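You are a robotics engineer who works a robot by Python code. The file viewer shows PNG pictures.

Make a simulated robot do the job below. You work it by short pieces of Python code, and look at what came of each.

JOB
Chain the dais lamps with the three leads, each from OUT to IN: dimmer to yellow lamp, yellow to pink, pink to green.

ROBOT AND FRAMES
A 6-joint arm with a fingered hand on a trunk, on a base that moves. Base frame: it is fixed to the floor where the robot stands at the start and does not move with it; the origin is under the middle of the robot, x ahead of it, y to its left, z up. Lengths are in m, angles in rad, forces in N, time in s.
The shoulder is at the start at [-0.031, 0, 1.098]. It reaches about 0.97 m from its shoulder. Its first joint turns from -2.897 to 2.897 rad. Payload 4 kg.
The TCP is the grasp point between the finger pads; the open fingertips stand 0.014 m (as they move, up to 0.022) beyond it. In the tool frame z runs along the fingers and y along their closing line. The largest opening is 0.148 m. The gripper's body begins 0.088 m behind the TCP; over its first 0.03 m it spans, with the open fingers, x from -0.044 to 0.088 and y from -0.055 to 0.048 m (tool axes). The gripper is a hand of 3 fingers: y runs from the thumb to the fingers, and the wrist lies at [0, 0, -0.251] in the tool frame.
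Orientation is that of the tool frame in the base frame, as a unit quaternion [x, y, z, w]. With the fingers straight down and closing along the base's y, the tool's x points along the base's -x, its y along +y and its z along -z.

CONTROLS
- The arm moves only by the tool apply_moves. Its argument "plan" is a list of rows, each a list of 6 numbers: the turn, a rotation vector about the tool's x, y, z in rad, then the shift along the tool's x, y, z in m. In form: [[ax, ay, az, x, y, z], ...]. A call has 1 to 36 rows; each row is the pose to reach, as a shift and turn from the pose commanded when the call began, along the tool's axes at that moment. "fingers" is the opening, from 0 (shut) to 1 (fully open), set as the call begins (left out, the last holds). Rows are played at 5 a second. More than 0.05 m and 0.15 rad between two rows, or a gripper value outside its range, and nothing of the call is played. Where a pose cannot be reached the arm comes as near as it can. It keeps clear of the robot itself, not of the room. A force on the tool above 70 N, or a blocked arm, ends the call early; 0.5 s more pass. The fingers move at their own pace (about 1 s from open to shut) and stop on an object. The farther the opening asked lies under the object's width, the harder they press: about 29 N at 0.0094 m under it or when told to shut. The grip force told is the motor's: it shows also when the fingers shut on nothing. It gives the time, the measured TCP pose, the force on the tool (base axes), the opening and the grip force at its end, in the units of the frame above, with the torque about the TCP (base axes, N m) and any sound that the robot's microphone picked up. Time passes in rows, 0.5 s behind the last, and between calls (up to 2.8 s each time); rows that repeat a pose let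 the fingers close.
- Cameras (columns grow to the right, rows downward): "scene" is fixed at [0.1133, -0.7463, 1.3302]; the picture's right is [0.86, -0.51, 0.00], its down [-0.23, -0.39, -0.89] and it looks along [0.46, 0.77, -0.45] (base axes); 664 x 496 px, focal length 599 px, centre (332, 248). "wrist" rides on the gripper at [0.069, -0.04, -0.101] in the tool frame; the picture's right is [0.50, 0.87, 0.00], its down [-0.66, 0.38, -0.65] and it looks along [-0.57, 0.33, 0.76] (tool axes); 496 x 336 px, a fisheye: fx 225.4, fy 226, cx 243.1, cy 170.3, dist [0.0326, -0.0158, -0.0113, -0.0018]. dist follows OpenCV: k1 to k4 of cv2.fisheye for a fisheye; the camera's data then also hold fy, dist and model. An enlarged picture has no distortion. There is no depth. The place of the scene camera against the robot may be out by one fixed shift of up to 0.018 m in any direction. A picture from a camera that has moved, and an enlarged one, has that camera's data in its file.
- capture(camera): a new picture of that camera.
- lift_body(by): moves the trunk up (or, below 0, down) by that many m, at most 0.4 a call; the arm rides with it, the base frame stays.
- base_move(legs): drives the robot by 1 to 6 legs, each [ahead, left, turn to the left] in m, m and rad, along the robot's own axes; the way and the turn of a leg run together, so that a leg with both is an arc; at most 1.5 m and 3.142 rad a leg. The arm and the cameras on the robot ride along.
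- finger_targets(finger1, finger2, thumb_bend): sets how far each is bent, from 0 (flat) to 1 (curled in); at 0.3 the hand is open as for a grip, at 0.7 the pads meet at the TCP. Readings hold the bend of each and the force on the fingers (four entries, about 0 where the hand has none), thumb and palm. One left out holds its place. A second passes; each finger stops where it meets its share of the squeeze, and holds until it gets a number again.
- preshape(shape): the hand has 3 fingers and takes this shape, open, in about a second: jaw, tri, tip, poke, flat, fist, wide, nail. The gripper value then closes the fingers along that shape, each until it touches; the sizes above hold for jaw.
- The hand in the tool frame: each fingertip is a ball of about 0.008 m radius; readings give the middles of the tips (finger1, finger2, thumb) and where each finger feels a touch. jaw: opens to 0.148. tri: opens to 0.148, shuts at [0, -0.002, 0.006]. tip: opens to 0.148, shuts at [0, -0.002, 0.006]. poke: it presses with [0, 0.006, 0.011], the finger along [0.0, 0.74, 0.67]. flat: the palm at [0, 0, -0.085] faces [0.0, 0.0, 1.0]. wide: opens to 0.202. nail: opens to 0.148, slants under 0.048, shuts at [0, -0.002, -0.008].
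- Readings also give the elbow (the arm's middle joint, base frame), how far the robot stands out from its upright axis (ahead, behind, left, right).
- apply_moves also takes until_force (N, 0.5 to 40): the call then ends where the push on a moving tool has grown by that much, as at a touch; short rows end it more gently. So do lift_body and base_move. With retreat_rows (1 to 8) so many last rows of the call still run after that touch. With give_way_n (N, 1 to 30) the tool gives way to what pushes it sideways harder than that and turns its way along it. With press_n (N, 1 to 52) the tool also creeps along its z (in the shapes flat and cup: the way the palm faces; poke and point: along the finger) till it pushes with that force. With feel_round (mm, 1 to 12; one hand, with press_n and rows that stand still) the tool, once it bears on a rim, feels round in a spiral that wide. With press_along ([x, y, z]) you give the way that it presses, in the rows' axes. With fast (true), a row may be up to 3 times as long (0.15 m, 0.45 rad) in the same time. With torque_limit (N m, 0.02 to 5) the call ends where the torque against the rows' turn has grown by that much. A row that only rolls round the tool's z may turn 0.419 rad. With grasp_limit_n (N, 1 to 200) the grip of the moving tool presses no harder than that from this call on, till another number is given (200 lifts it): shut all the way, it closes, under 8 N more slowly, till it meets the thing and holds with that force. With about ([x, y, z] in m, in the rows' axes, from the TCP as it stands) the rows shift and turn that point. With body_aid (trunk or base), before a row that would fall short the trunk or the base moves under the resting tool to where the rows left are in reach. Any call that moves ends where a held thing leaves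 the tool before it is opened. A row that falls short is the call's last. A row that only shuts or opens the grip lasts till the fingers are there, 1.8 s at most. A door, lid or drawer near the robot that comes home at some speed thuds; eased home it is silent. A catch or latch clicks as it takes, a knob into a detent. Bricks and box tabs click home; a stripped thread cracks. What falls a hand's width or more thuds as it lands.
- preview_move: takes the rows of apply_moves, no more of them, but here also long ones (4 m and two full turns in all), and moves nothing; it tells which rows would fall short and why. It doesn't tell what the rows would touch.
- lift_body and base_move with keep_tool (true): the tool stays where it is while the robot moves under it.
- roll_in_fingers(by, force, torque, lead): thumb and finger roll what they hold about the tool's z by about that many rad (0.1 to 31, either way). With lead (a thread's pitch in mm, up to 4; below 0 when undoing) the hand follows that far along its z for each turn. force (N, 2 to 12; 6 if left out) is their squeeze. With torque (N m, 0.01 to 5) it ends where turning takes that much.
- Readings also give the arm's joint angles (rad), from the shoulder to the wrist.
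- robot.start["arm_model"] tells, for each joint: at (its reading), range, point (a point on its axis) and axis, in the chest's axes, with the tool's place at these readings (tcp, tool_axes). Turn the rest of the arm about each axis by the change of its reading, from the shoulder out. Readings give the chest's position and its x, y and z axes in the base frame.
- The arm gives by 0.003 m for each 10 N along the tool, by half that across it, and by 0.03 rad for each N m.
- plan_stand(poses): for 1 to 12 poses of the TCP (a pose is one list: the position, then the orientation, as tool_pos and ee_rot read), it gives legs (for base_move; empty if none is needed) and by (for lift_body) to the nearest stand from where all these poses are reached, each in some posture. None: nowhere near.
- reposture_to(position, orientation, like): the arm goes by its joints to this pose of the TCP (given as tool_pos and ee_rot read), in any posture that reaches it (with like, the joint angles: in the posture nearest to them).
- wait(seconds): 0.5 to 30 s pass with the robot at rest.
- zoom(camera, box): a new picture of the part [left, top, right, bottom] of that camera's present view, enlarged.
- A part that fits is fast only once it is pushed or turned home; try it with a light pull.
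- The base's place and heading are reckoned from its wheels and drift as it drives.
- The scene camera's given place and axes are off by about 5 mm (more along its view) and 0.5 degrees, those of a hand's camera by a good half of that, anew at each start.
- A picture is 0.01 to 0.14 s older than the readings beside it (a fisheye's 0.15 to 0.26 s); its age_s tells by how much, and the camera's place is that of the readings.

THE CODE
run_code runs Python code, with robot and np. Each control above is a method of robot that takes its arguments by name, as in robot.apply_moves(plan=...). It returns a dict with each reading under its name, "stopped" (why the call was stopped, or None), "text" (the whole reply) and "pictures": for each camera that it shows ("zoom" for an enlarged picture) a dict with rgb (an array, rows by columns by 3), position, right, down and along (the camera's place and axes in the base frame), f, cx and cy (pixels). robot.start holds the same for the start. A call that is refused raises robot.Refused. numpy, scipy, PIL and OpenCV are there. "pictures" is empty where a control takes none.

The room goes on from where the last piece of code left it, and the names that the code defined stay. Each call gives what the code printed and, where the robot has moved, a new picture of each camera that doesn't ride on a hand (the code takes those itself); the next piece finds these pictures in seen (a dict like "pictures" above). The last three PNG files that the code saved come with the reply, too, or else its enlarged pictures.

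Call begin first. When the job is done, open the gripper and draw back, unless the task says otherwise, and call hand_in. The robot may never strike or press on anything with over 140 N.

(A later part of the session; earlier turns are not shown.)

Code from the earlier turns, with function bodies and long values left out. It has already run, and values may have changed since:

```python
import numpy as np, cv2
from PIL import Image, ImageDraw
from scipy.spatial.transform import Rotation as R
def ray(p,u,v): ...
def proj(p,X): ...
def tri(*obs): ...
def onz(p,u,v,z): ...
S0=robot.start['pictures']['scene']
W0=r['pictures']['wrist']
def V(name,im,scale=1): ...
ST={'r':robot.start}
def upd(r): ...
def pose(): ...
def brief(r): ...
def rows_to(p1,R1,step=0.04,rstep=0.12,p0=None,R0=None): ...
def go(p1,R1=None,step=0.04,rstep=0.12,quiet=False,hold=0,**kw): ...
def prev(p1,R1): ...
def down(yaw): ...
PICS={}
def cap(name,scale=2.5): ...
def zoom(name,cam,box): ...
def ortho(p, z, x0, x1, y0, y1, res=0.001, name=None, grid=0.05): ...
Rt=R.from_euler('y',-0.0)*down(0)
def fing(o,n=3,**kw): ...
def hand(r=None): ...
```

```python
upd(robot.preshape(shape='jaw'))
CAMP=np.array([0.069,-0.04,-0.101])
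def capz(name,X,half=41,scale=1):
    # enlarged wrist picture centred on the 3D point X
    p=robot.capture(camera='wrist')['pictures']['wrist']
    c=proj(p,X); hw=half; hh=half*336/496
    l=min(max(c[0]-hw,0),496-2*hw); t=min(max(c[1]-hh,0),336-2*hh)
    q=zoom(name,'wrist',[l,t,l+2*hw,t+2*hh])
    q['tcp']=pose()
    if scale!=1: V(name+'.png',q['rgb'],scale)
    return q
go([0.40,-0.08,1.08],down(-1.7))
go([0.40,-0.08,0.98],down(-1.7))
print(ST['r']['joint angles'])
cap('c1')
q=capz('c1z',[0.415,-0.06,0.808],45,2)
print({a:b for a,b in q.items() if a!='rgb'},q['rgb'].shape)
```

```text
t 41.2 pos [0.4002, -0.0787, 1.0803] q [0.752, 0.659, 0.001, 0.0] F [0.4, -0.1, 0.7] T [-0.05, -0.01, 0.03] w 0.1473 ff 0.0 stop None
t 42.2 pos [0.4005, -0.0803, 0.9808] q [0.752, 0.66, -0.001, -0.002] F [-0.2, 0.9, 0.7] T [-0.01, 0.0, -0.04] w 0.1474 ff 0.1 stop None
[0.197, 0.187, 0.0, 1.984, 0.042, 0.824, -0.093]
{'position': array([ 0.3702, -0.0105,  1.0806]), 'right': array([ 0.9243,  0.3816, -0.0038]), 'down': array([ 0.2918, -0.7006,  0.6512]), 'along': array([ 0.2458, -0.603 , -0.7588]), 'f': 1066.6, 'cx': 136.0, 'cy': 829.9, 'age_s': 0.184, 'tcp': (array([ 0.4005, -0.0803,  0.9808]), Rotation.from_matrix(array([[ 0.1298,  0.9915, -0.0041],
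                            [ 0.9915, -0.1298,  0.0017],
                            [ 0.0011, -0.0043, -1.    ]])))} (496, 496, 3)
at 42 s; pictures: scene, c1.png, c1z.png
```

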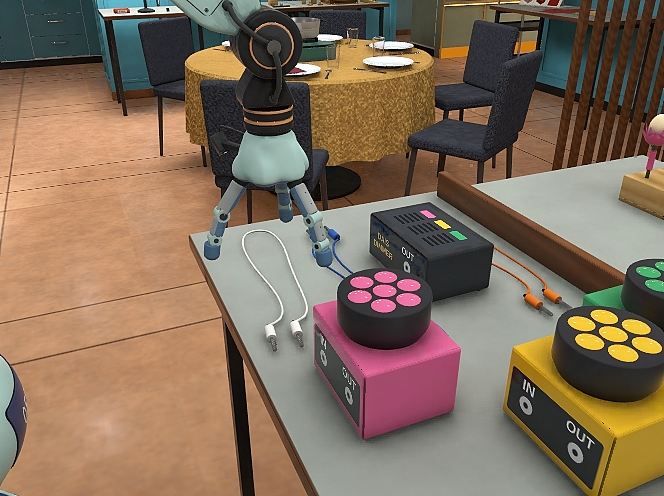

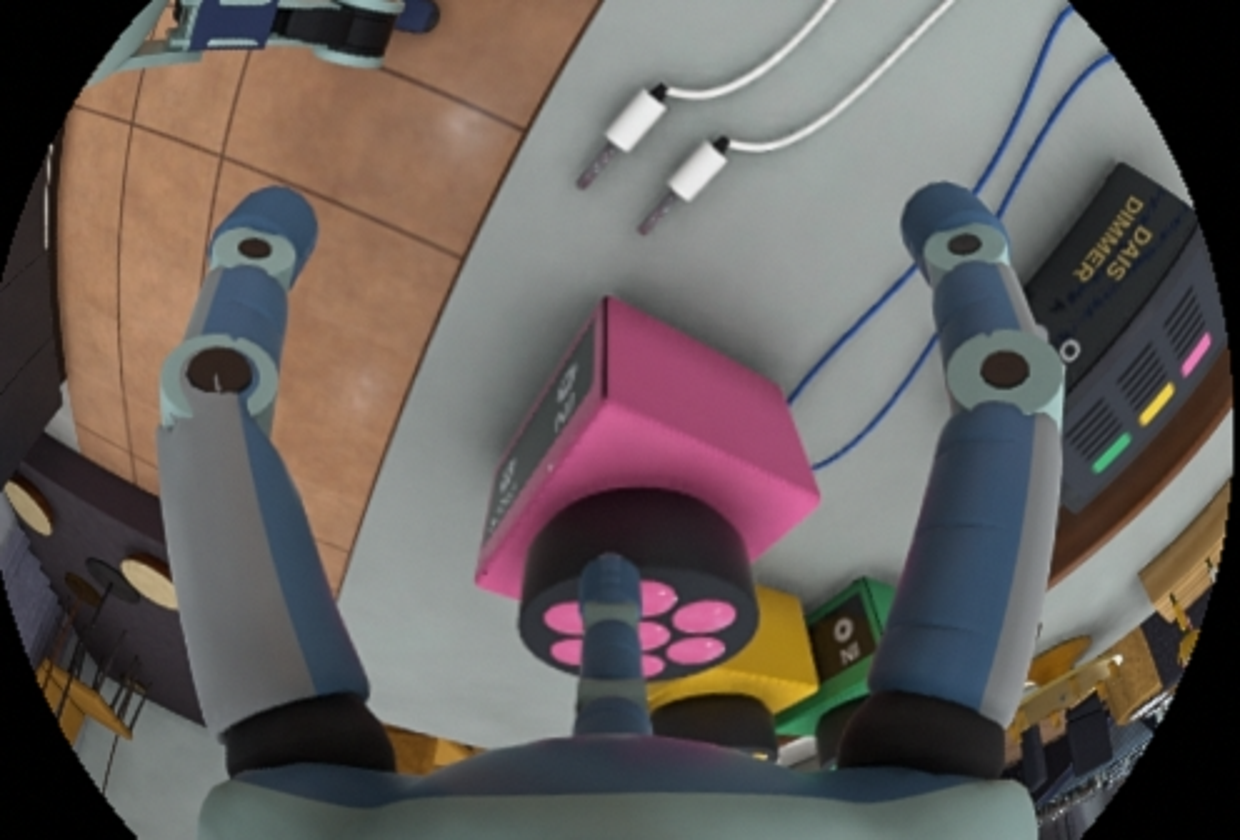

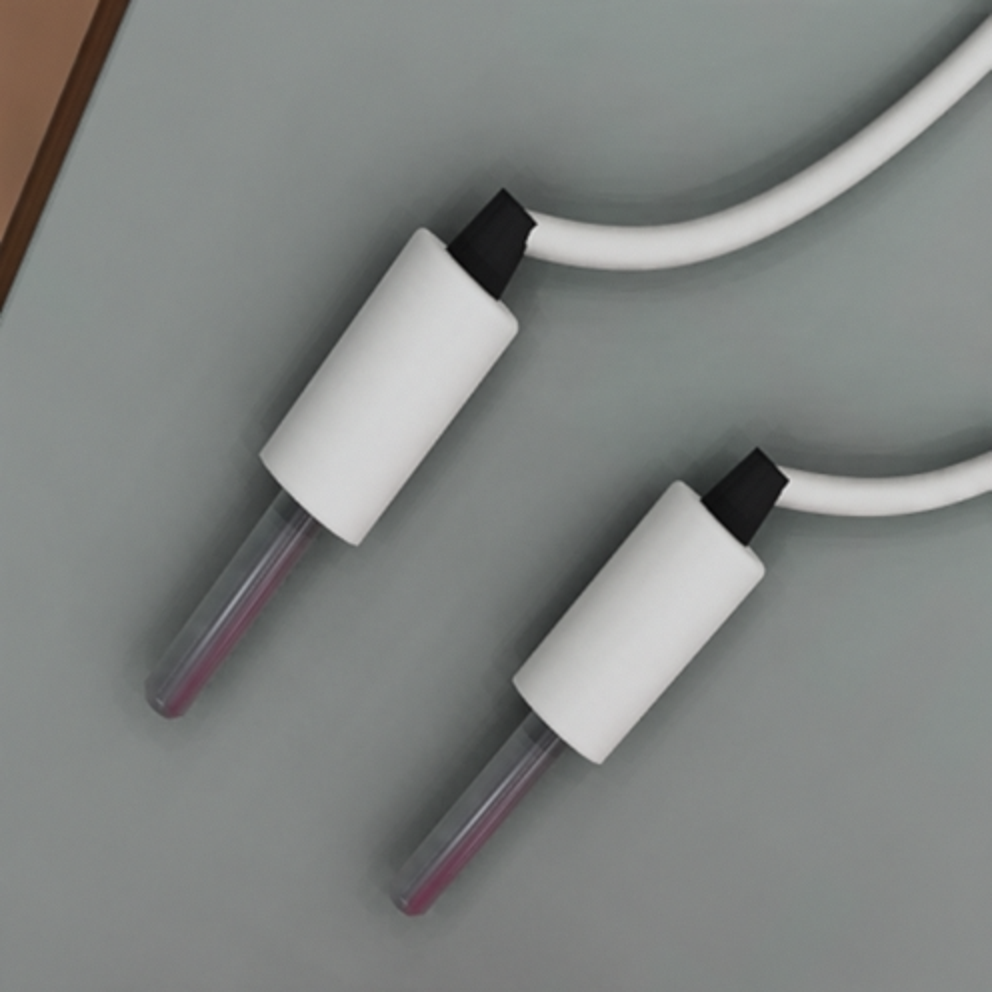

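```python
def grid_ortho(p,z,c,half,name,res=0.0001):
    return ortho(p,z,c[0]-half,c[0]+half,c[1]-half,c[1]+half,res=res,name=name,grid=0.01)
grid_ortho(PICS['c1z'],0.808,[0.418,-0.06],0.05,'o1.png')
go([0.42,-0.02,0.98],down(-3.0))
q=capz('c2z',[0.415,-0.06,0.808],45,2)
grid_ortho(q,0.808,[0.418,-0.06],0.05,'o2.png')
go([0.36,-0.05,0.96],down(-0.3))
q=capz('c3z',[0.415,-0.06,0.808],45,2)
grid_ortho(q,0.808,[0.418,-0.06],0.05,'o3.png')
import os
for n in ['o1.png','o2.png','o3.png']: Image.open(n).save(n)
```

```text
t 44.7 pos [0.4179, -0.0179, 0.9807] q [0.997, 0.071, 0.0, 0.002] F [0.1, 0.4, 0.3] T [-0.01, -0.01, 0.02] w 0.1474 ff 0.0 stop None
t 49.7 pos [0.361, -0.0522, 0.9587] q [0.148, 0.989, 0.004, -0.002] F [-0.7, -0.6, 0.3] T [0.01, -0.03, -0.02] w 0.1474 ff 0.1 stop None
at 50 s; pictures: scene, o1.png, o2.png, o3.png
```

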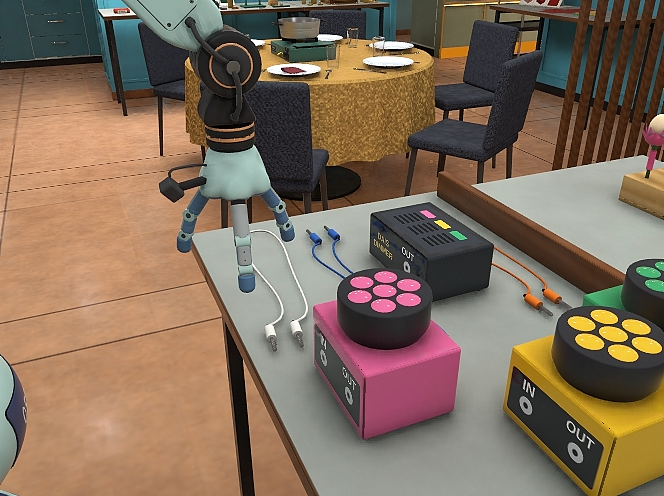

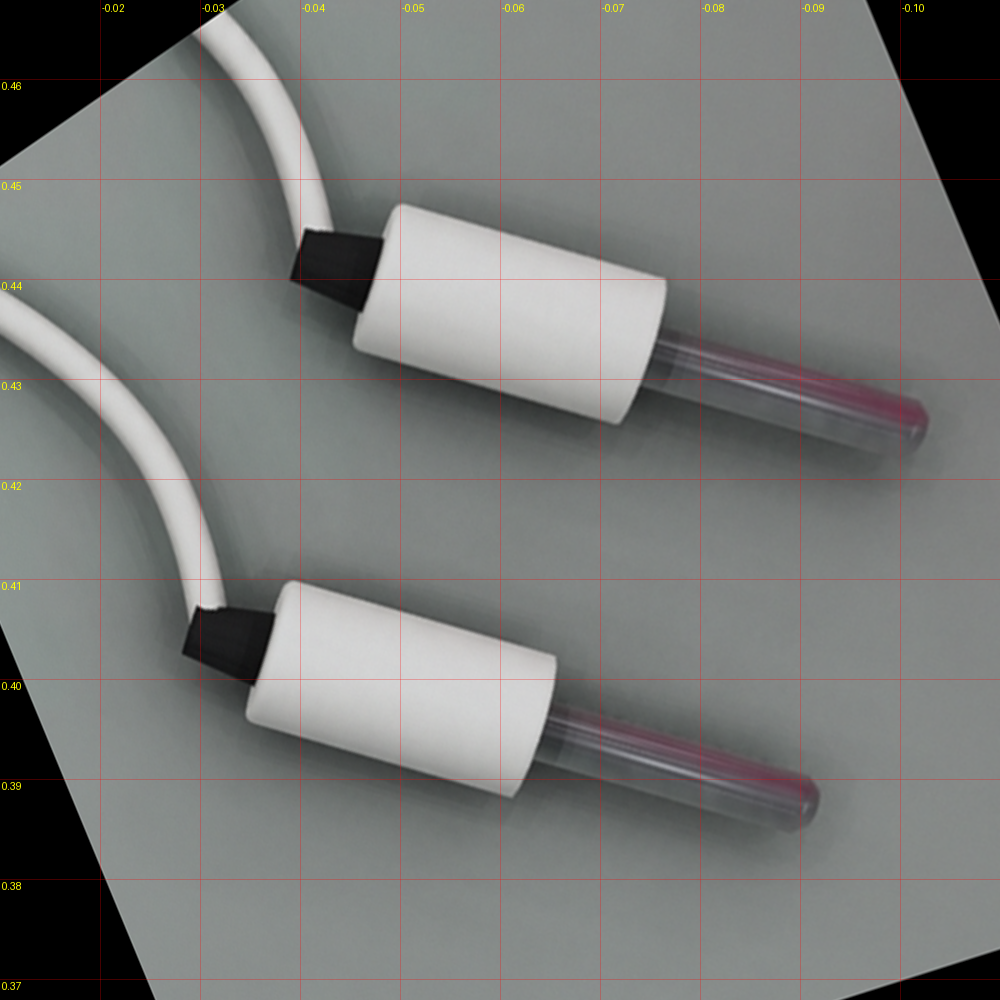

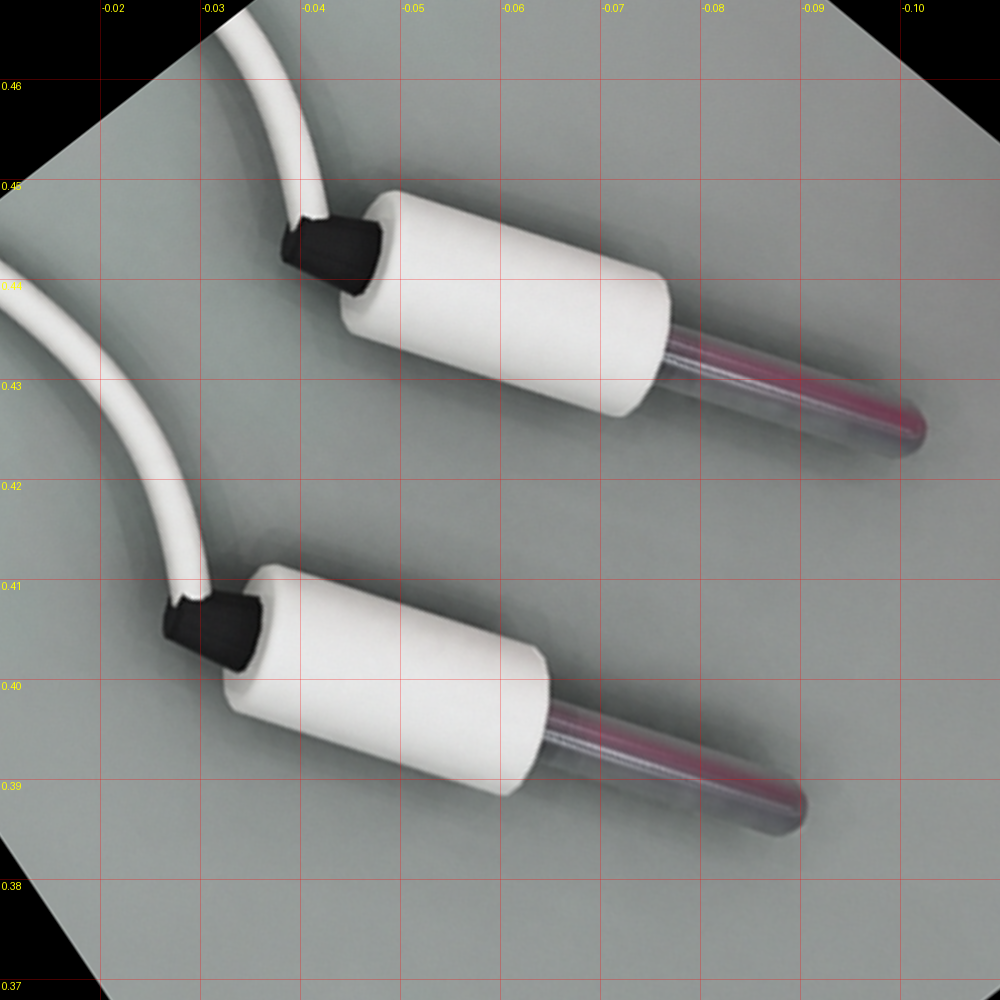

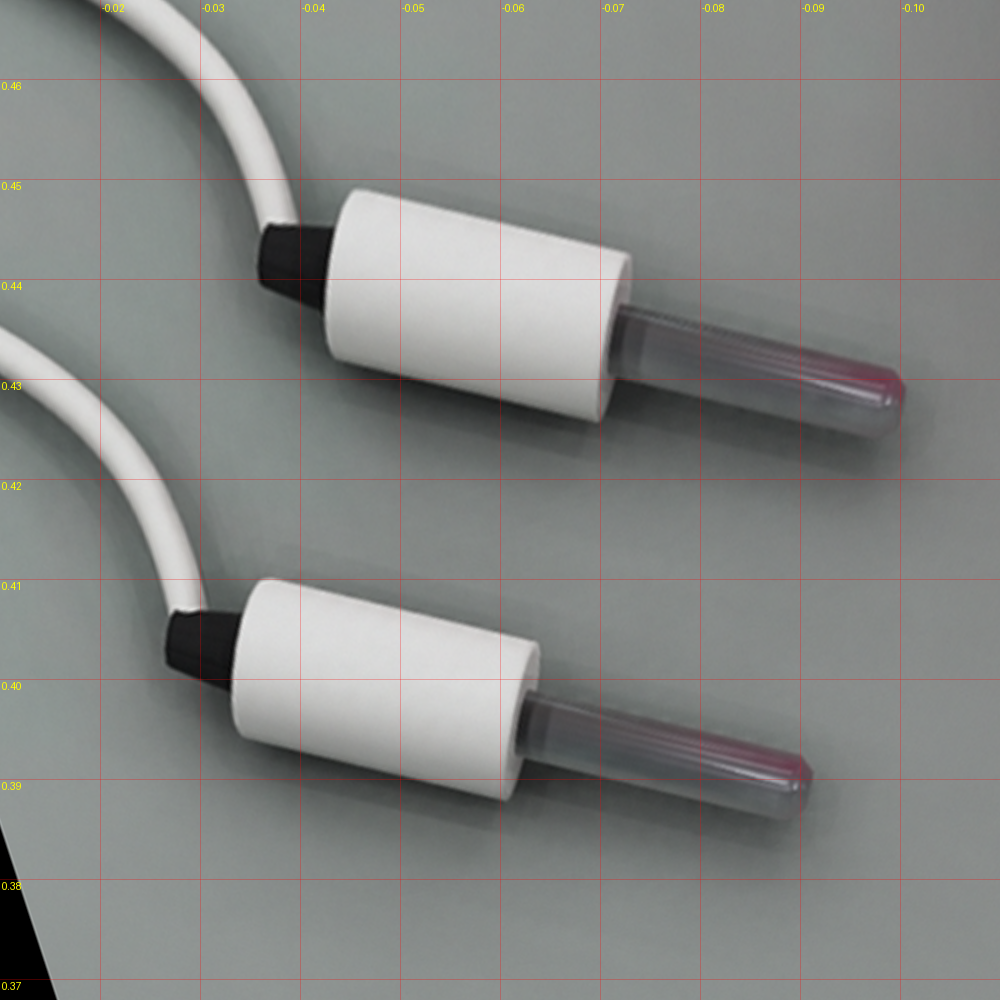

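```python
def o2w(c,half,px,py,z=0.808,res=0.0001): return np.array([c[0]+half-py*res,c[1]+half-px*res,z])
def triw(*obs):
    return tri(*[(p,*proj(p,X)) for p,X in obs])
c=[0.418,-0.06]
P=[PICS['c1z'],PICS['c2z'],PICS['c3z']]
for nm,pts in dict(tipA=[(819,805),(807,812),(812,790)],nubA=[(190,630),(172,618),(170,638)],tipB=[(928,428),(926,432),(905,403)],nubB=[(298,254),(290,240),(262,253)]).items():
    print(nm,triw(*[(p,o2w(c,0.05,*q)) for p,q in zip(P,pts)]))
for p in P: print(p['position'])
upd(robot.wait(seconds=1)); brief(ST['r'])
q=capz('c4z',[0.415,-0.06,0.808],45,2); print(q['position'],q['along'],P[2]['along'])
grid_ortho(q,0.808,[0.418,-0.06],0.05,'o3.png')
```

```text
tipA (array([ 0.3876, -0.0907,  0.8102]), [0.0006, 0.0009, 0.0005])
nubA (array([ 0.4053, -0.0278,  0.8062]), [0.0013, 0.0004, 0.0011])
tipB (array([ 0.4251, -0.1007,  0.8121]), [0.001, 0.0006, 0.0007])
nubB (array([ 0.443 , -0.0383,  0.8083]), [0.0015, 0.0012, 0.0021])
[ 0.3702 -0.0105  1.0806]
[0.4819 0.0295 1.0817]
[ 0.2855 -0.0715  1.0601]
t 50.7 pos [0.3612, -0.0523, 0.9587] q [0.148, 0.989, 0.003, -0.001] F [-0.2, 0.5, 0.9] T [0.01, 0.04, -0.03] w 0.1474 ff 0.0 stop None
[ 0.2848 -0.0719  1.0601] [ 0.6365  0.15   -0.7566] [ 0.6365  0.1549 -0.7556]
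at 51 s; pictures: scene, c4z.png, o3.png
```

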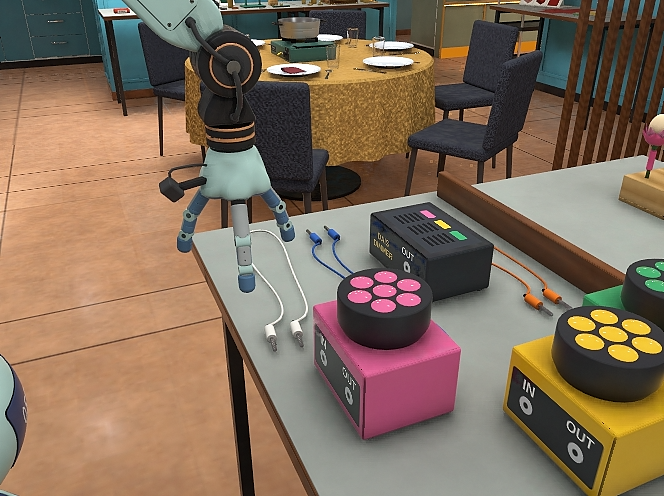

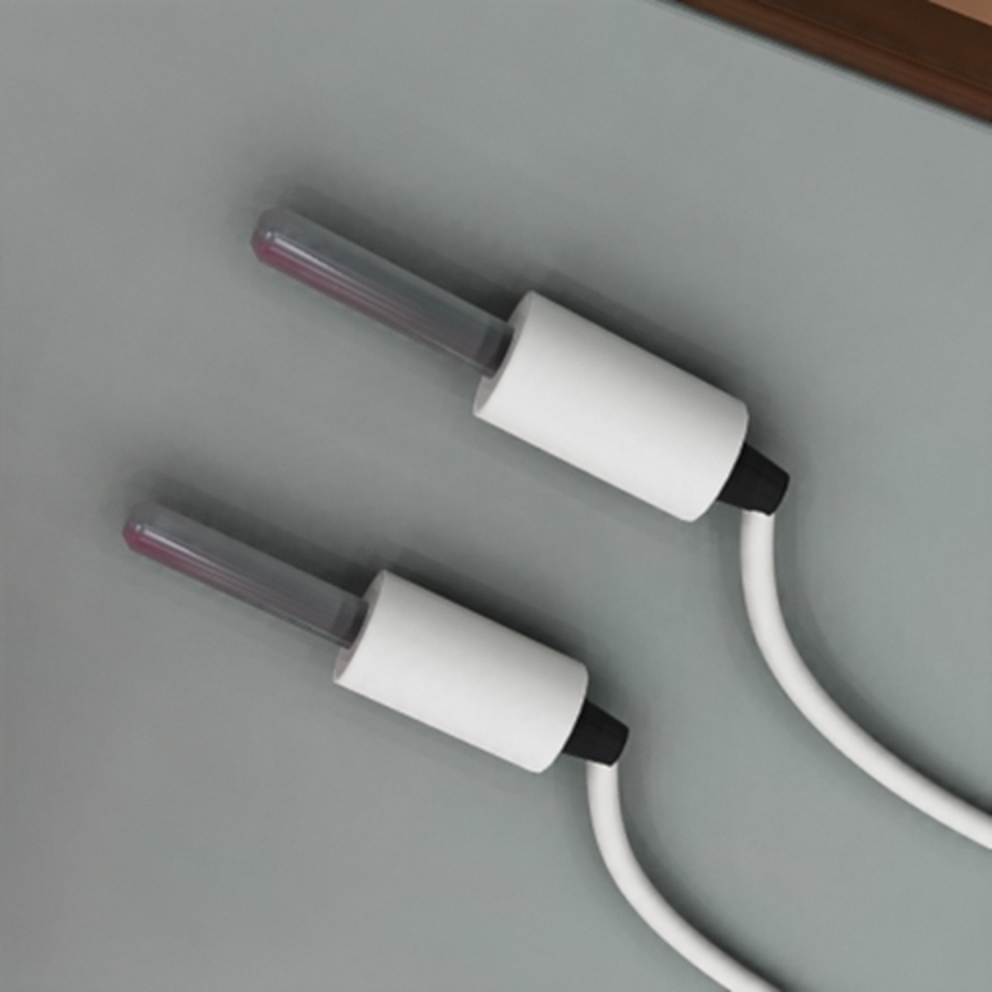

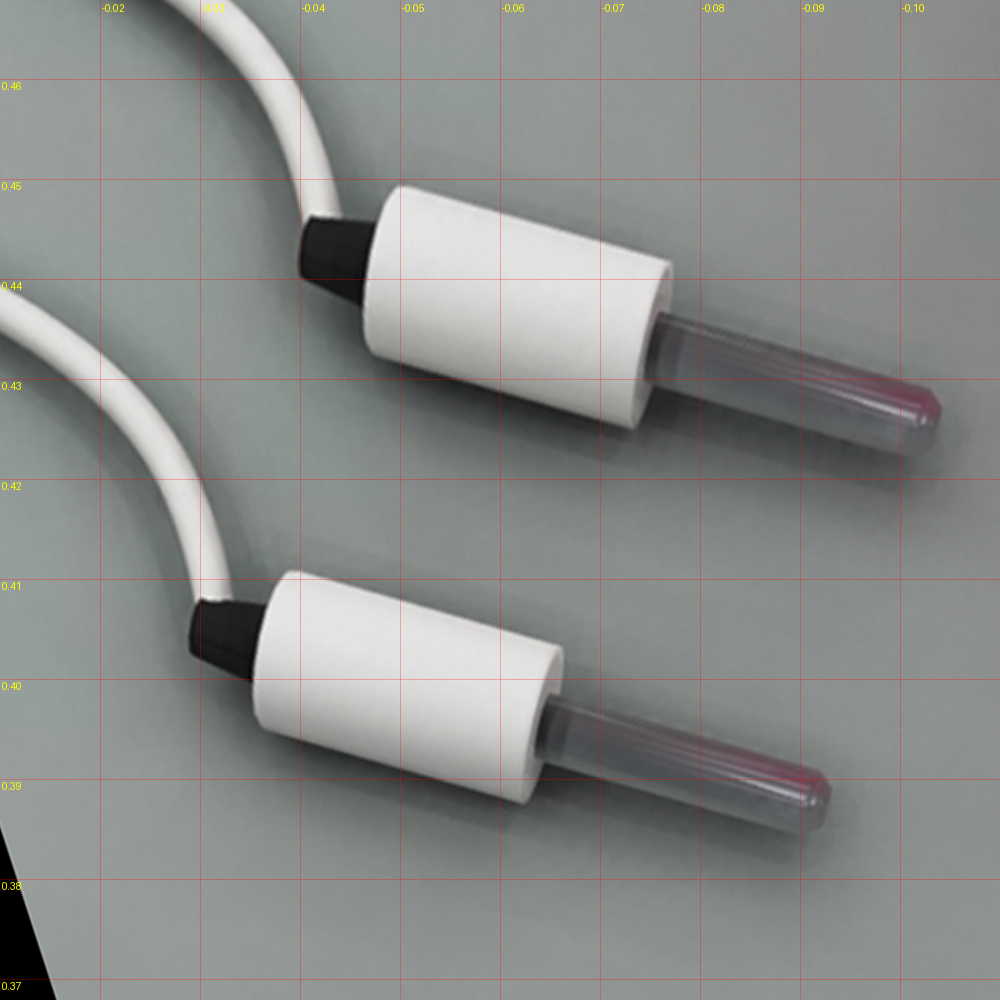

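```python
def settle(s=0.8):
    return upd(robot.wait(seconds=s))
HEAD=-0.135
def axes(h): return np.array([np.cos(h),np.sin(h),0]),np.array([-np.sin(h),np.cos(h),0]),np.array([0,0,1.])
def sample(p,Pts):
    D=Pts-p['position']
    x,y,zz=D@p['right'],D@p['down'],D@p['along']
    if p.get('model')=='fisheye':
        r=np.hypot(x,y)+1e-12; th=np.arctan2(r,zz);k=p['dist']
        td=th*(1+k[0]*th**2+k[1]*th**4+k[2]*th**6+k[3]*th**8)
        u=p['cx']+p['f']*td*x/r;v=p['cy']+p['fy']*td*y/r
    else:
        u=p['cx']+p['f']*x/zz;v=p['cy']+p['f']*y/zz
    return cv2.remap(np.ascontiguousarray(p['rgb']),u.astype('f4'),v.astype('f4'),cv2.INTER_CUBIC)
def faceimg(p,c,h=HEAD,half=0.03,res=0.0002):
    a,l,u=axes(h); s=np.arange(-half,half+res/2,res)
    Vv,H=np.meshgrid(s,s,indexing='ij')
    return sample(p,np.array(c)-H[...,None]*l-Vv[...,None]*u)
def ring(p,c,h=HEAD,half=0.03,res=0.0002,ro=0.011,ri=0.004):
    im=faceimg(p,c,h,half,res); g=im.astype('f4').min(-1)
    n=int(0.015/res); yy,xx=np.mgrid[-n:n+1,-n:n+1]*res; rr=np.hypot(xx,yy)
    T=((rr<ro)&(rr>ri)).astype('f4'); T=cv2.GaussianBlur(T,(0,0),1.5)
    m=cv2.matchTemplate(g,T,cv2.TM_CCOEFF_NORMED); _,mx,_,loc=cv2.minMaxLoc(m)
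    px,py=loc[0]+n,loc[1]+n
    a,l,u=axes(h); X=np.array(c)-(px*res-half)*l-(py*res-half)*u
    im=im.copy(); cv2.circle(im,(px,py),int(ro/res),(255,0,0),1); cv2.circle(im,(px,py),int(ri/res),(255,0,0),1)
    return X,mx,im
def mont(ims,name,cols=4):
    H=max(i.shape[0] for i in ims);W=max(i.shape[1] for i in ims);rows=-(-len(ims)//cols)
    M=np.zeros((rows*H,min(cols,len(ims))*W,3),'u1')
    for k,i in enumerate(ims): M[k//cols*H:k//cols*H+i.shape[0],k%cols*W:k%cols*W+i.shape[1]]=i
    Image.fromarray(M).save(name)
# rough sockets from scene + earlier wrist views
print('yIN',tri((S0,525.5,405.5),(PICS['a2'],544/2.5,276/2.5),(PICS['a1'],210/2.5,171/2.5)))
print('yOUT',tri((S0,575,452.5),(PICS['a2'],460/2.5,222/2.5),(PICS['a1'],147/2.5,137/2.5)))
print('dOUT',tri((S0,407,267),(PICS['c1'],1071/2.5,350/2.5),(PICS['a1'],532/2.5,394/2.5),(W0,151/2.5,363/2.5)))
print('gIN',tri((PICS['c1'],843/2.5,629/2.5),(PICS['a3'],486/2.5,352/2.5)))
go([0.33,-0.15,1.02],down(-0.9)); settle(); cap('d1')
print(ST['r']['joint angles'])
```

```text
yIN (array([ 0.5843, -0.388 ,  0.8404]), [0.0086, 0.0054, 0.0036])
yOUT (array([ 0.574 , -0.468 ,  0.8404]), [0.0084, 0.0061, 0.0025])
dOUT (array([ 0.6704, -0.0409,  0.8428]), [0.0097, 0.0163, 0.0112, 0.0091])
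gIN (array([ 0.7478, -0.349 ,  0.8396]), [0.0004, 0.0004])
t 52.3 pos [0.3289, -0.1487, 1.0202] q [0.436, 0.9, 0.0, -0.001] F [0.2, 0.1, -0.2] T [0.04, 0.03, -0.01] w 0.1474 ff 0.0 stop None
[0.424, 0.024, 0.0, 2.096, 0.08, 0.885, -1.141]
at 53 s; pictures: scene, d1.png
```

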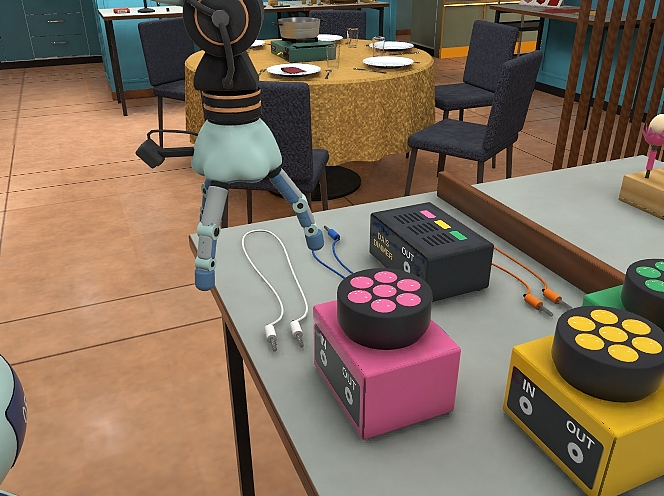

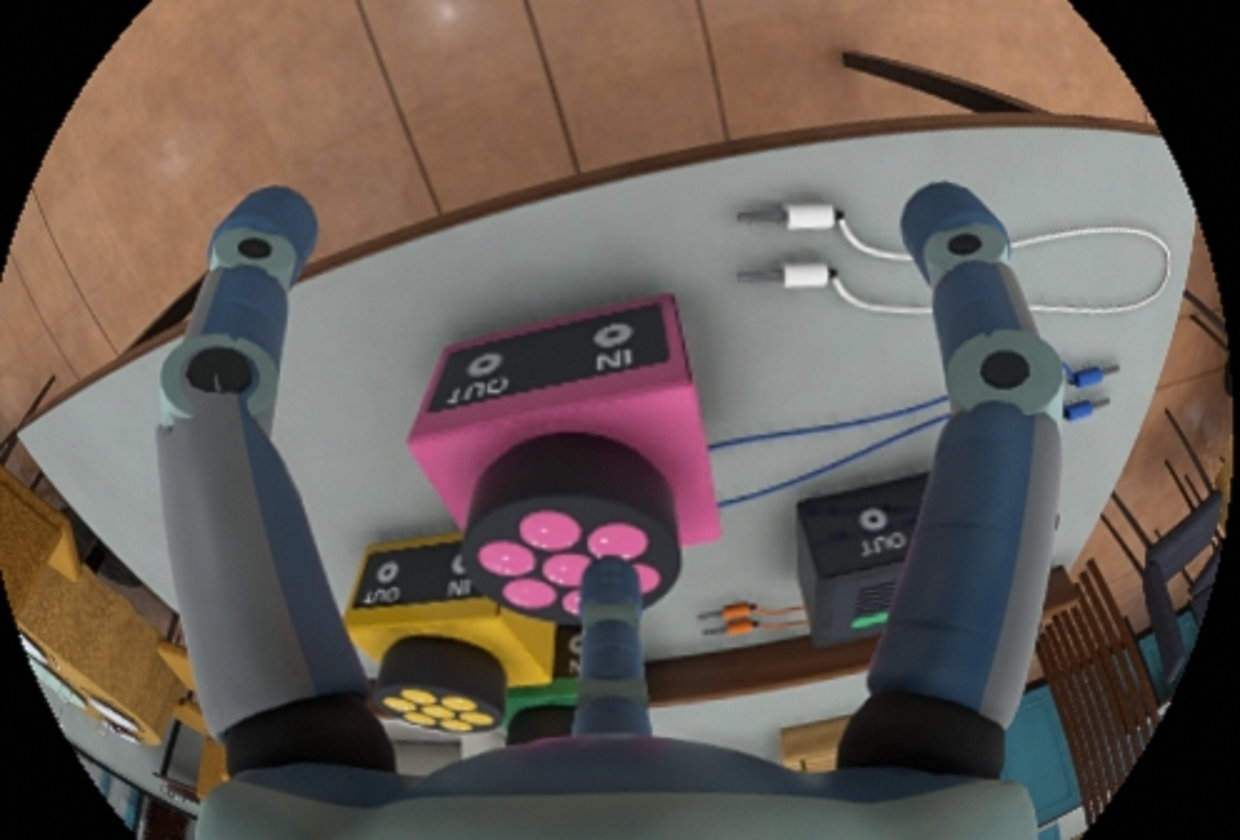

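```python
SK=dict(pIN=onz(PICS['d1'],613/2.5,335/2.5,0.84),pOUT=onz(PICS['d1'],484/2.5,364/2.5,0.84),yIN=np.array([0.58,-0.386,0.84]),yOUT=np.array([0.57,-0.466,0.84]),dOUT=np.array([0.662,-0.045,0.84]),gIN=np.array([0.748,-0.349,0.84]))
print(SK)
def zat(X,half=41,cam='wrist',base=None):
    p=base if base is not None else robot.capture(camera=cam)['pictures'][cam]
    H,W=p['rgb'].shape[:2]
    c=proj(p,X)
    if not(5<c[0]<W-5 and 5<c[1]<H-5): return None
    hw=half; hh=half*H/W
    l=min(max(c[0]-hw,0),W-2*hw); t=min(max(c[1]-hh,0),H-2*hh)
    try: q=robot.zoom(camera=cam,box=[float(v) for v in [l,t,l+2*hw,t+2*hh]])['pictures']['zoom']
    except robot.Refused as e: print('zoom refused',e); return None
    q['tcp']=pose(); return q
OBS=[]
def look(names,ims):
    b=robot.capture(camera='wrist')['pictures']['wrist']
    for n in names:
        q=zat(SK[n],36,base=b)
        if q is None: continue
        X,mx,im=ring(q,SK[n])
        cv2.putText(im,'%s %.2f'%(n,mx),(3,15),0,0.5,(255,255,0),1); ims.append(im)
        print(n,X,round(mx,2))
        if mx>0.75: OBS.append((n,q,proj(q,X)))
ims=[]
look(['pIN','pOUT','yOUT','dOUT'],ims)
go([0.33,-0.33,1.0],down(0.0)); settle(); look(['pIN','pOUT','yIN','yOUT'],ims)
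go([0.33,-0.40,1.0],down(-1.0)); settle(); look(['pIN','pOUT','yIN','yOUT'],ims)
mont(ims,'m.png')
```

```text
{'pIN': array([ 0.4181, -0.1827,  0.84  ]), 'pOUT': array([ 0.4076, -0.2637,  0.84  ]), 'yIN': array([ 0.58 , -0.386,  0.84 ]), 'yOUT': array([ 0.57 , -0.466,  0.84 ]), 'dOUT': array([ 0.662, -0.045,  0.84 ]), 'gIN': array([ 0.748, -0.349,  0.84 ])}
pIN [ 0.4181 -0.1825  0.8402] 0.98
pOUT [ 0.4077 -0.2632  0.8408] 0.98
yOUT [ 0.5702 -0.4644  0.8442] 0.99
dOUT [ 0.6626 -0.0404  0.8394] 0.97
t 55.2 pos [0.3266, -0.3319, 1.0004] q [0.0, 1.0, 0.0, 0.001] F [-0.3, 0.3, -0.3] T [-0.01, 0.02, -0.02] w 0.1474 ff 0.1 stop None
pIN [ 0.4188 -0.1773  0.8394] 0.96
pOUT [ 0.4083 -0.2584  0.84  ] 0.97
yIN [ 0.5807 -0.381   0.8422] 0.98
yOUT [ 0.5707 -0.4606  0.8426] 0.65
t 58.2 pos [0.3323, -0.3991, 1.0028] q [0.482, 0.876, -0.001, -0.002] F [0.6, 0.4, -0.4] T [-0.04, -0.01, 0.01] w 0.1474 ff 0.0 stop None
pIN [ 0.4193 -0.174   0.8332] 0.93
pOUT [ 0.4084 -0.2578  0.8334] 0.44
yIN [ 0.5806 -0.3812  0.8384] 0.97
yOUT [ 0.5705 -0.462   0.8394] 0.98
at 59 s; pictures: scene, m.png
```

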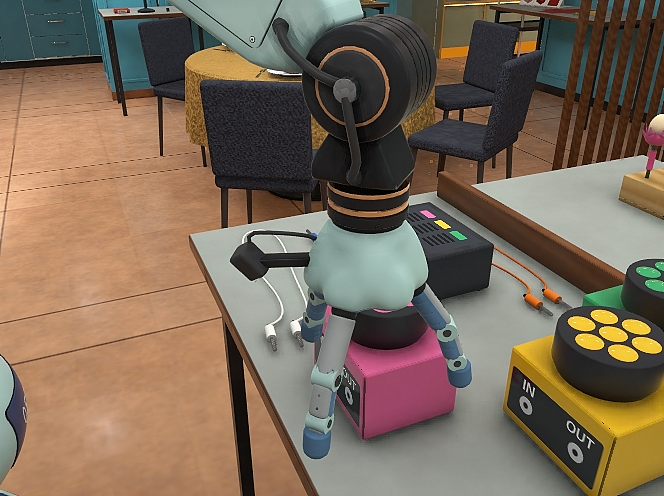

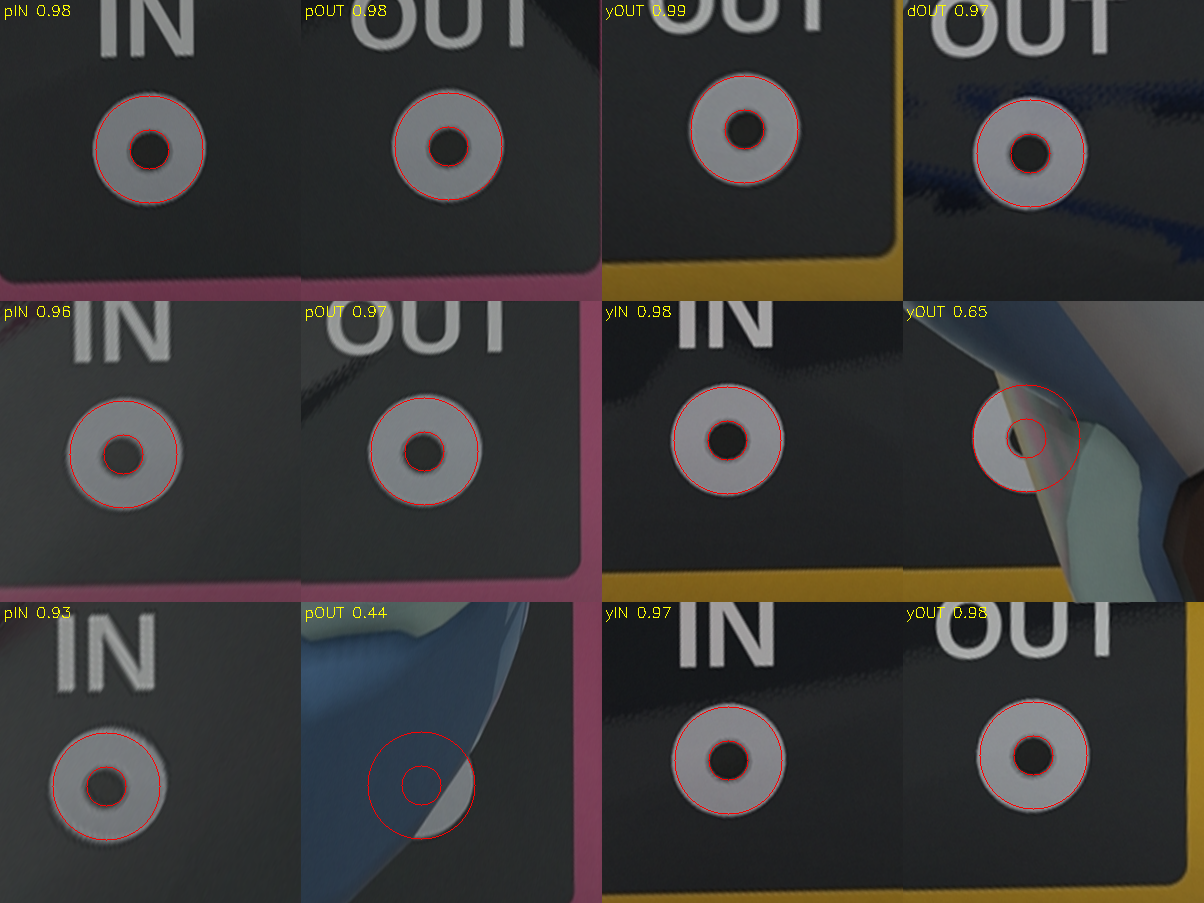

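```python
ims=[]
def tilt(yaw,th,head=HEAD):  # fingers down with given yaw, then lean so the fingers point forward (along head) by th
    a,l,u=axes(head); return R.from_rotvec(-l*th)*down(yaw)
go([0.42,-0.42,1.05],down(-1.0),quiet=True)
go([0.50,-0.40,1.03],down(-0.6)); settle(); look(['yIN','yOUT'],ims)
go([0.56,-0.30,1.06],tilt(-0.9,0.25)); settle(); look(['gIN','dOUT'],ims); cap('e1')
go([0.60,-0.18,1.05],tilt(-1.5,0.25)); settle(); look(['gIN','dOUT'],ims); cap('e2')
go([0.55,-0.03,1.03],tilt(-1.1,0.2)); settle(); look(['gIN','dOUT'],ims)
go([0.52,0.1,1.0],tilt(-1.6,0.2)); settle(); look(['gIN','dOUT'],ims)
SOBS=[]
for n in ['pIN','pOUT','yIN','yOUT','dOUT']:
    q=zat(SK[n],55,cam='scene',base=S0)
    X,mx,im=ring(q,SK[n],half=0.045,res=0.0003); print(n,X,mx); ims.append(im); SOBS.append((n,q,proj(q,X)))
mont(ims,'m.png',5)
```

```text
t 61.2 pos [0.5024, -0.4014, 1.0304] q [0.295, 0.956, 0.0, 0.001] F [-0.3, 0.6, 0.0] T [0.02, 0.01, 0.01] w 0.1474 ff 0.1 stop None
yIN [ 0.5804 -0.383   0.835 ] 0.95
yOUT [ 0.5702 -0.4648  0.8362] 0.97
t 63.2 pos [0.558, -0.3, 1.0602] q [0.433, 0.893, 0.041, 0.119] F [-0.1, 0.2, 0.1] T [0.0, 0.02, -0.01] w 0.1474 ff 0.2 stop None
gIN [ 0.7481 -0.3482  0.8392] 0.97
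dOUT [ 0.6637 -0.0325  0.8284] 0.92
t 65.8 pos [0.6025, -0.1806, 1.0497] q [0.679, 0.724, 0.072, 0.102] F [-0.7, -0.2, 0.5] T [-0.02, -0.02, 0.01] w 0.1474 ff 0.0 stop None
gIN [ 0.7476 -0.352   0.841 ] 0.96
t 68.0 pos [0.5513, -0.0298, 1.0288] q [0.521, 0.848, 0.04, 0.095] F [0.4, -0.2, 0.4] T [-0.03, 0.0, 0.06] w 0.1474 ff 0.1 stop None
gIN [ 0.7477 -0.3514  0.8416] 0.98
dOUT [ 0.6621 -0.0446  0.834 ] 0.96
t 70.3 pos [0.5186, 0.1004, 1.002] q [0.713, 0.694, 0.06, 0.076] F [0.5, -0.1, 0.1] T [-0.02, 0.0, 0.0] w 0.1474 ff 0.0 stop None
gIN [ 0.748  -0.3492  0.8438] 0.98
dOUT [ 0.6618 -0.0464  0.8374] 0.97
pIN [ 0.42   -0.1687  0.8316] 0.39977219700813293
pOUT [ 0.4035 -0.2935  0.87  ] 0.42542415857315063
yIN [ 0.5778 -0.4021  0.8574] 0.9708161354064941
yOUT [ 0.5682 -0.4794  0.8568] 0.9670347571372986
dOUT [ 0.6586 -0.0703  0.8592] 0.8818913102149963
at 71 s; pictures: scene, e1.png, e2.png, m.png
```

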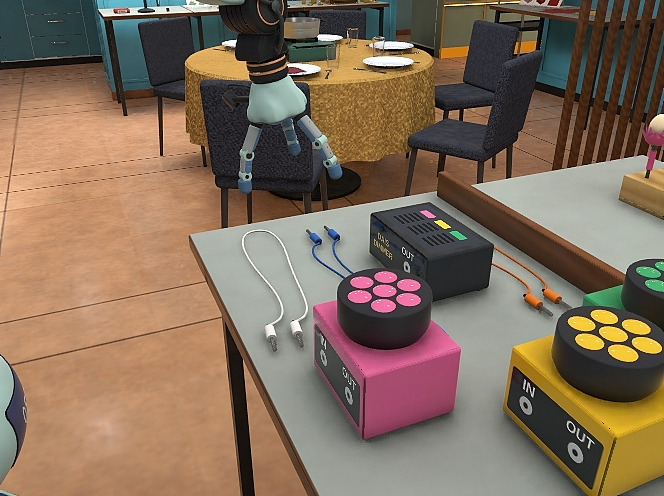

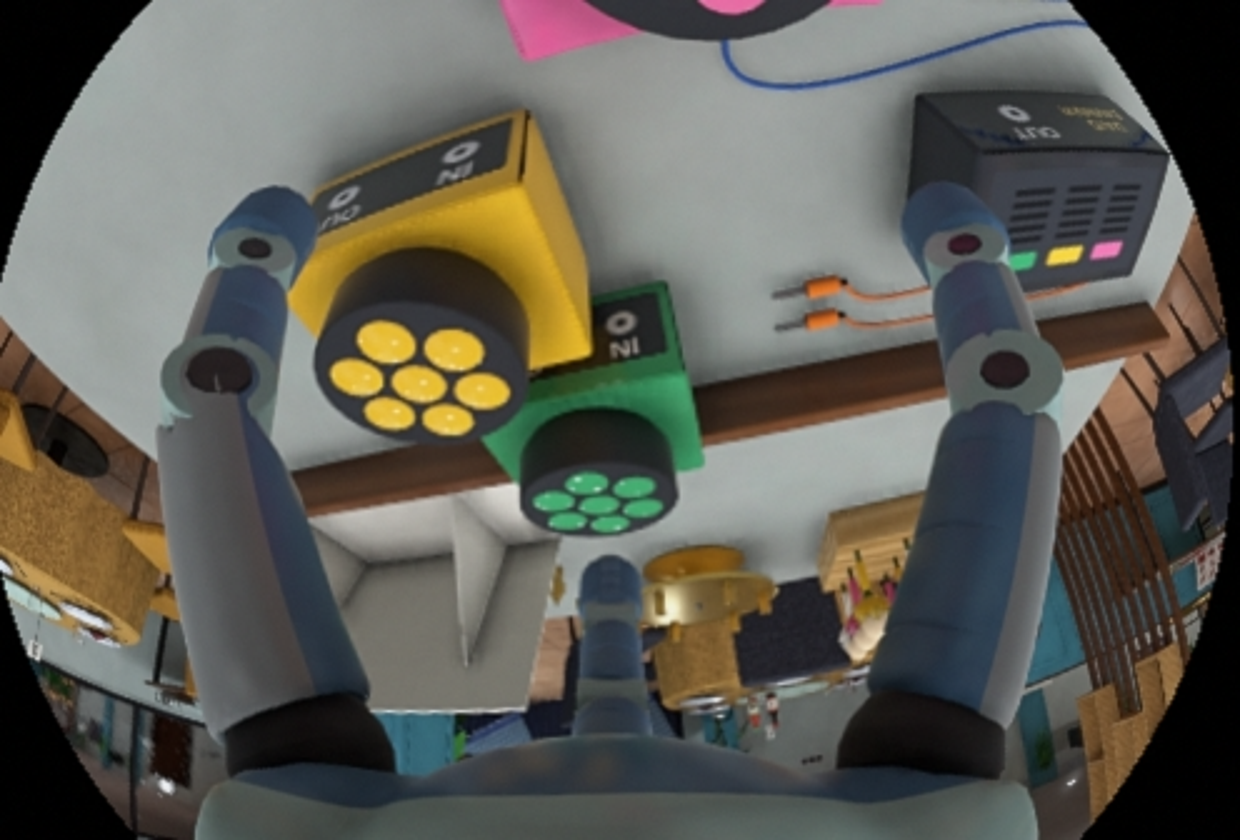

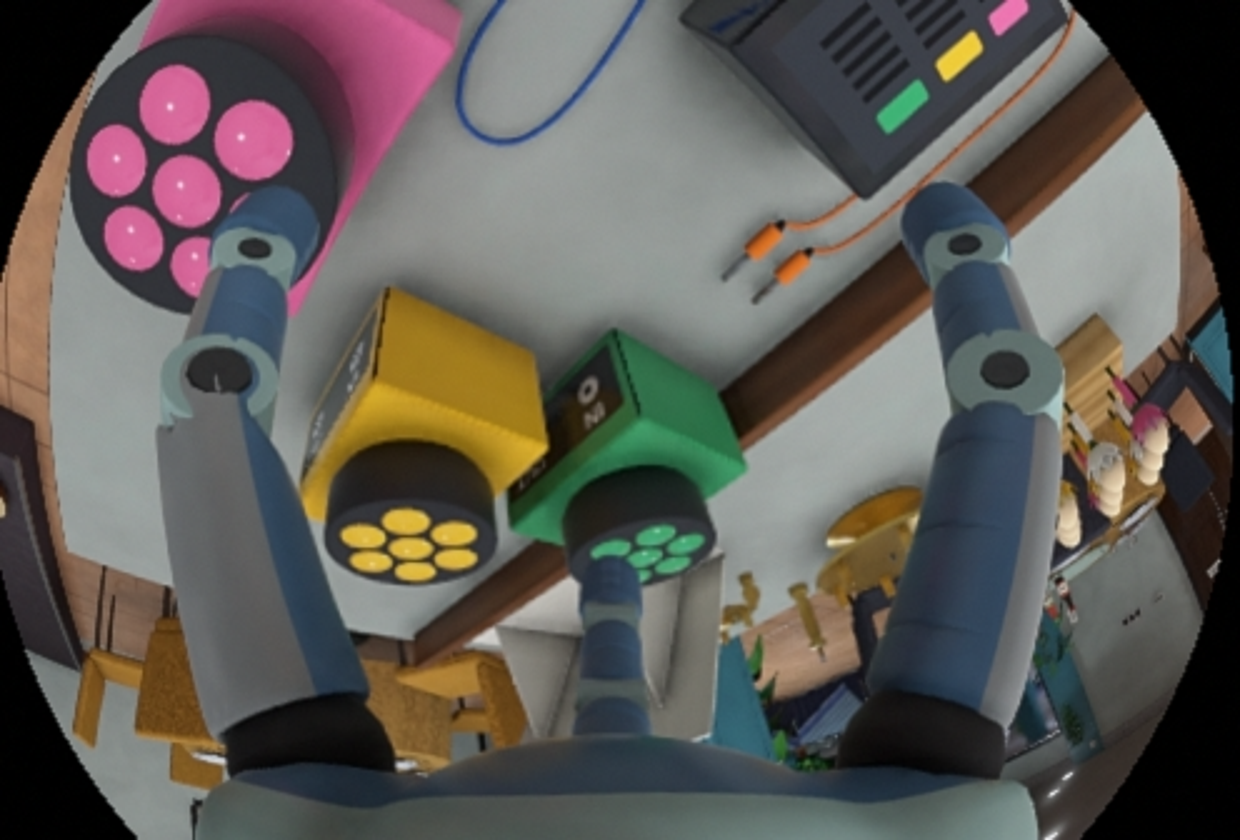

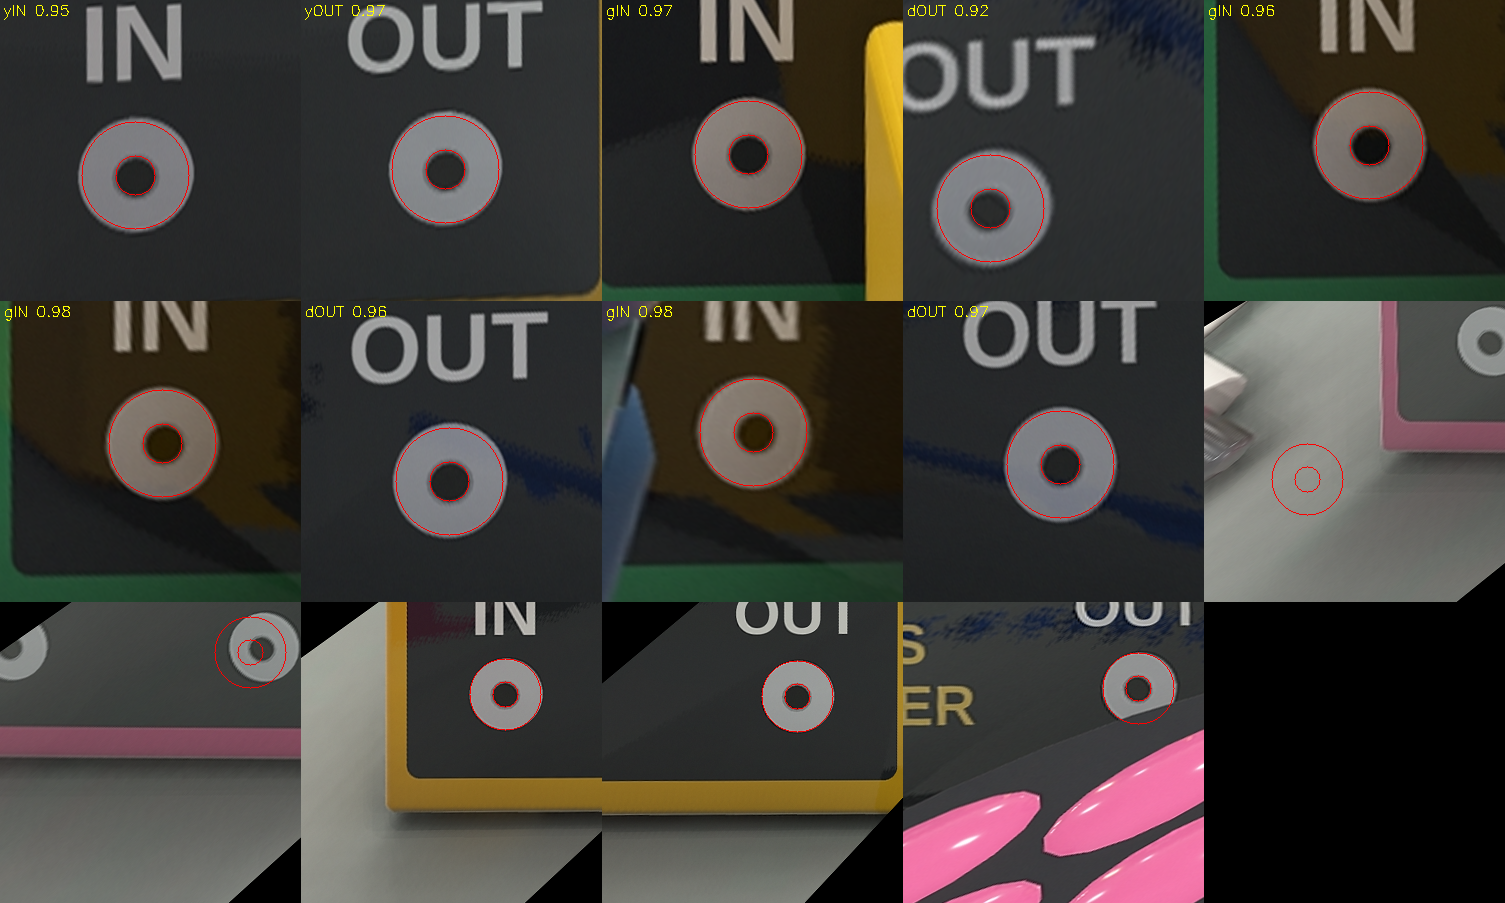

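```python
from scipy.optimize import least_squares
def corr(p,x):
    # x: rotvec (camera axes) and shift (camera axes)
    M=np.stack([p['right'],p['down'],p['along']],1)
    M2=M@R.from_rotvec(x[:3]).as_matrix()
    q=dict(p); q['position']=p['position']+M@x[3:6]; q['right'],q['down'],q['along']=M2.T
    return q
names=list(SK)
# add white plug tips from settled views
def res(x):
    out=[]
    for n,q,uv in OBS:
        i=names.index(n); X=np.r_[x[7+2*i:9+2*i],x[6]]
        o,d=ray(corr(q,x[:6]),*uv); v=X-o; e=np.cross(d,v/np.linalg.norm(v))
        out+=list(e/0.003)
    out+=list(x[:3]/0.005)+list(x[3:6]/0.003)
    return np.array(out)
x0=np.r_[np.zeros(6),0.84,np.concatenate([SK[n][:2] for n in names])]
s=least_squares(res,x0); x=s.x
cov=np.linalg.inv(s.jac.T@s.jac)
print('he',x[:6],'sd',np.sqrt(np.diag(cov))[:7],'z',x[6],'rms',np.sqrt(np.mean(s.fun[:-6]**2)*1.5)*0.003)
for i,n in enumerate(names): print(n,x[7+2*i:9+2*i])
for k,(n,q,uv) in enumerate(OBS): print(n,(s.fun[3*k:3*k+3]*0.003).round(4))
```

```text
he [ 0.0011 -0.0011  0.0078  0.0011  0.      0.0006] sd [0.0031 0.0031 0.0023 0.0014 0.0021 0.0023 0.0031] z 0.8438856723013278 rms 0.0013080018986038487
pIN [ 0.416  -0.1803]
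pOUT [ 0.4055 -0.2596]
yIN [ 0.5756 -0.3815]
yOUT [ 0.5658 -0.4611]
dOUT [ 0.657  -0.0414]
gIN [ 0.7447 -0.3467]
pIN [0.0007 0.0007 0.0003]
pOUT [0.001  0.0002 0.0004]
yOUT [ 0.0015  0.0015 -0.0002]
dOUT [0.0009 0.0011 0.0016]
pIN [-0.0007  0.0004 -0.0002]
pOUT [-0.0009  0.0002 -0.0004]
yIN [-0.0008  0.0003 -0.0009]
pIN [ 0.     -0.0007 -0.0005]
yIN [-0.0008 -0.0013 -0.0008]
yOUT [-0.0013 -0.0011 -0.0012]
yIN [0.0016 0.0005 0.0009]
yOUT [ 0.0009 -0.0001  0.0005]
gIN [-0.0016 -0.0012 -0.0012]
dOUT [ 0.0006 -0.0003  0.0002]
gIN [0.0032 0.0021 0.0006]
gIN [-0.0012 -0.0016  0.0009]
dOUT [-0.0001 -0.002   0.0003]
gIN [-0.0002  0.0004 -0.001 ]
dOUT [-0.0017  0.0005 -0.0018]
at 71 s; pictures: none, as the robot has not moved
```

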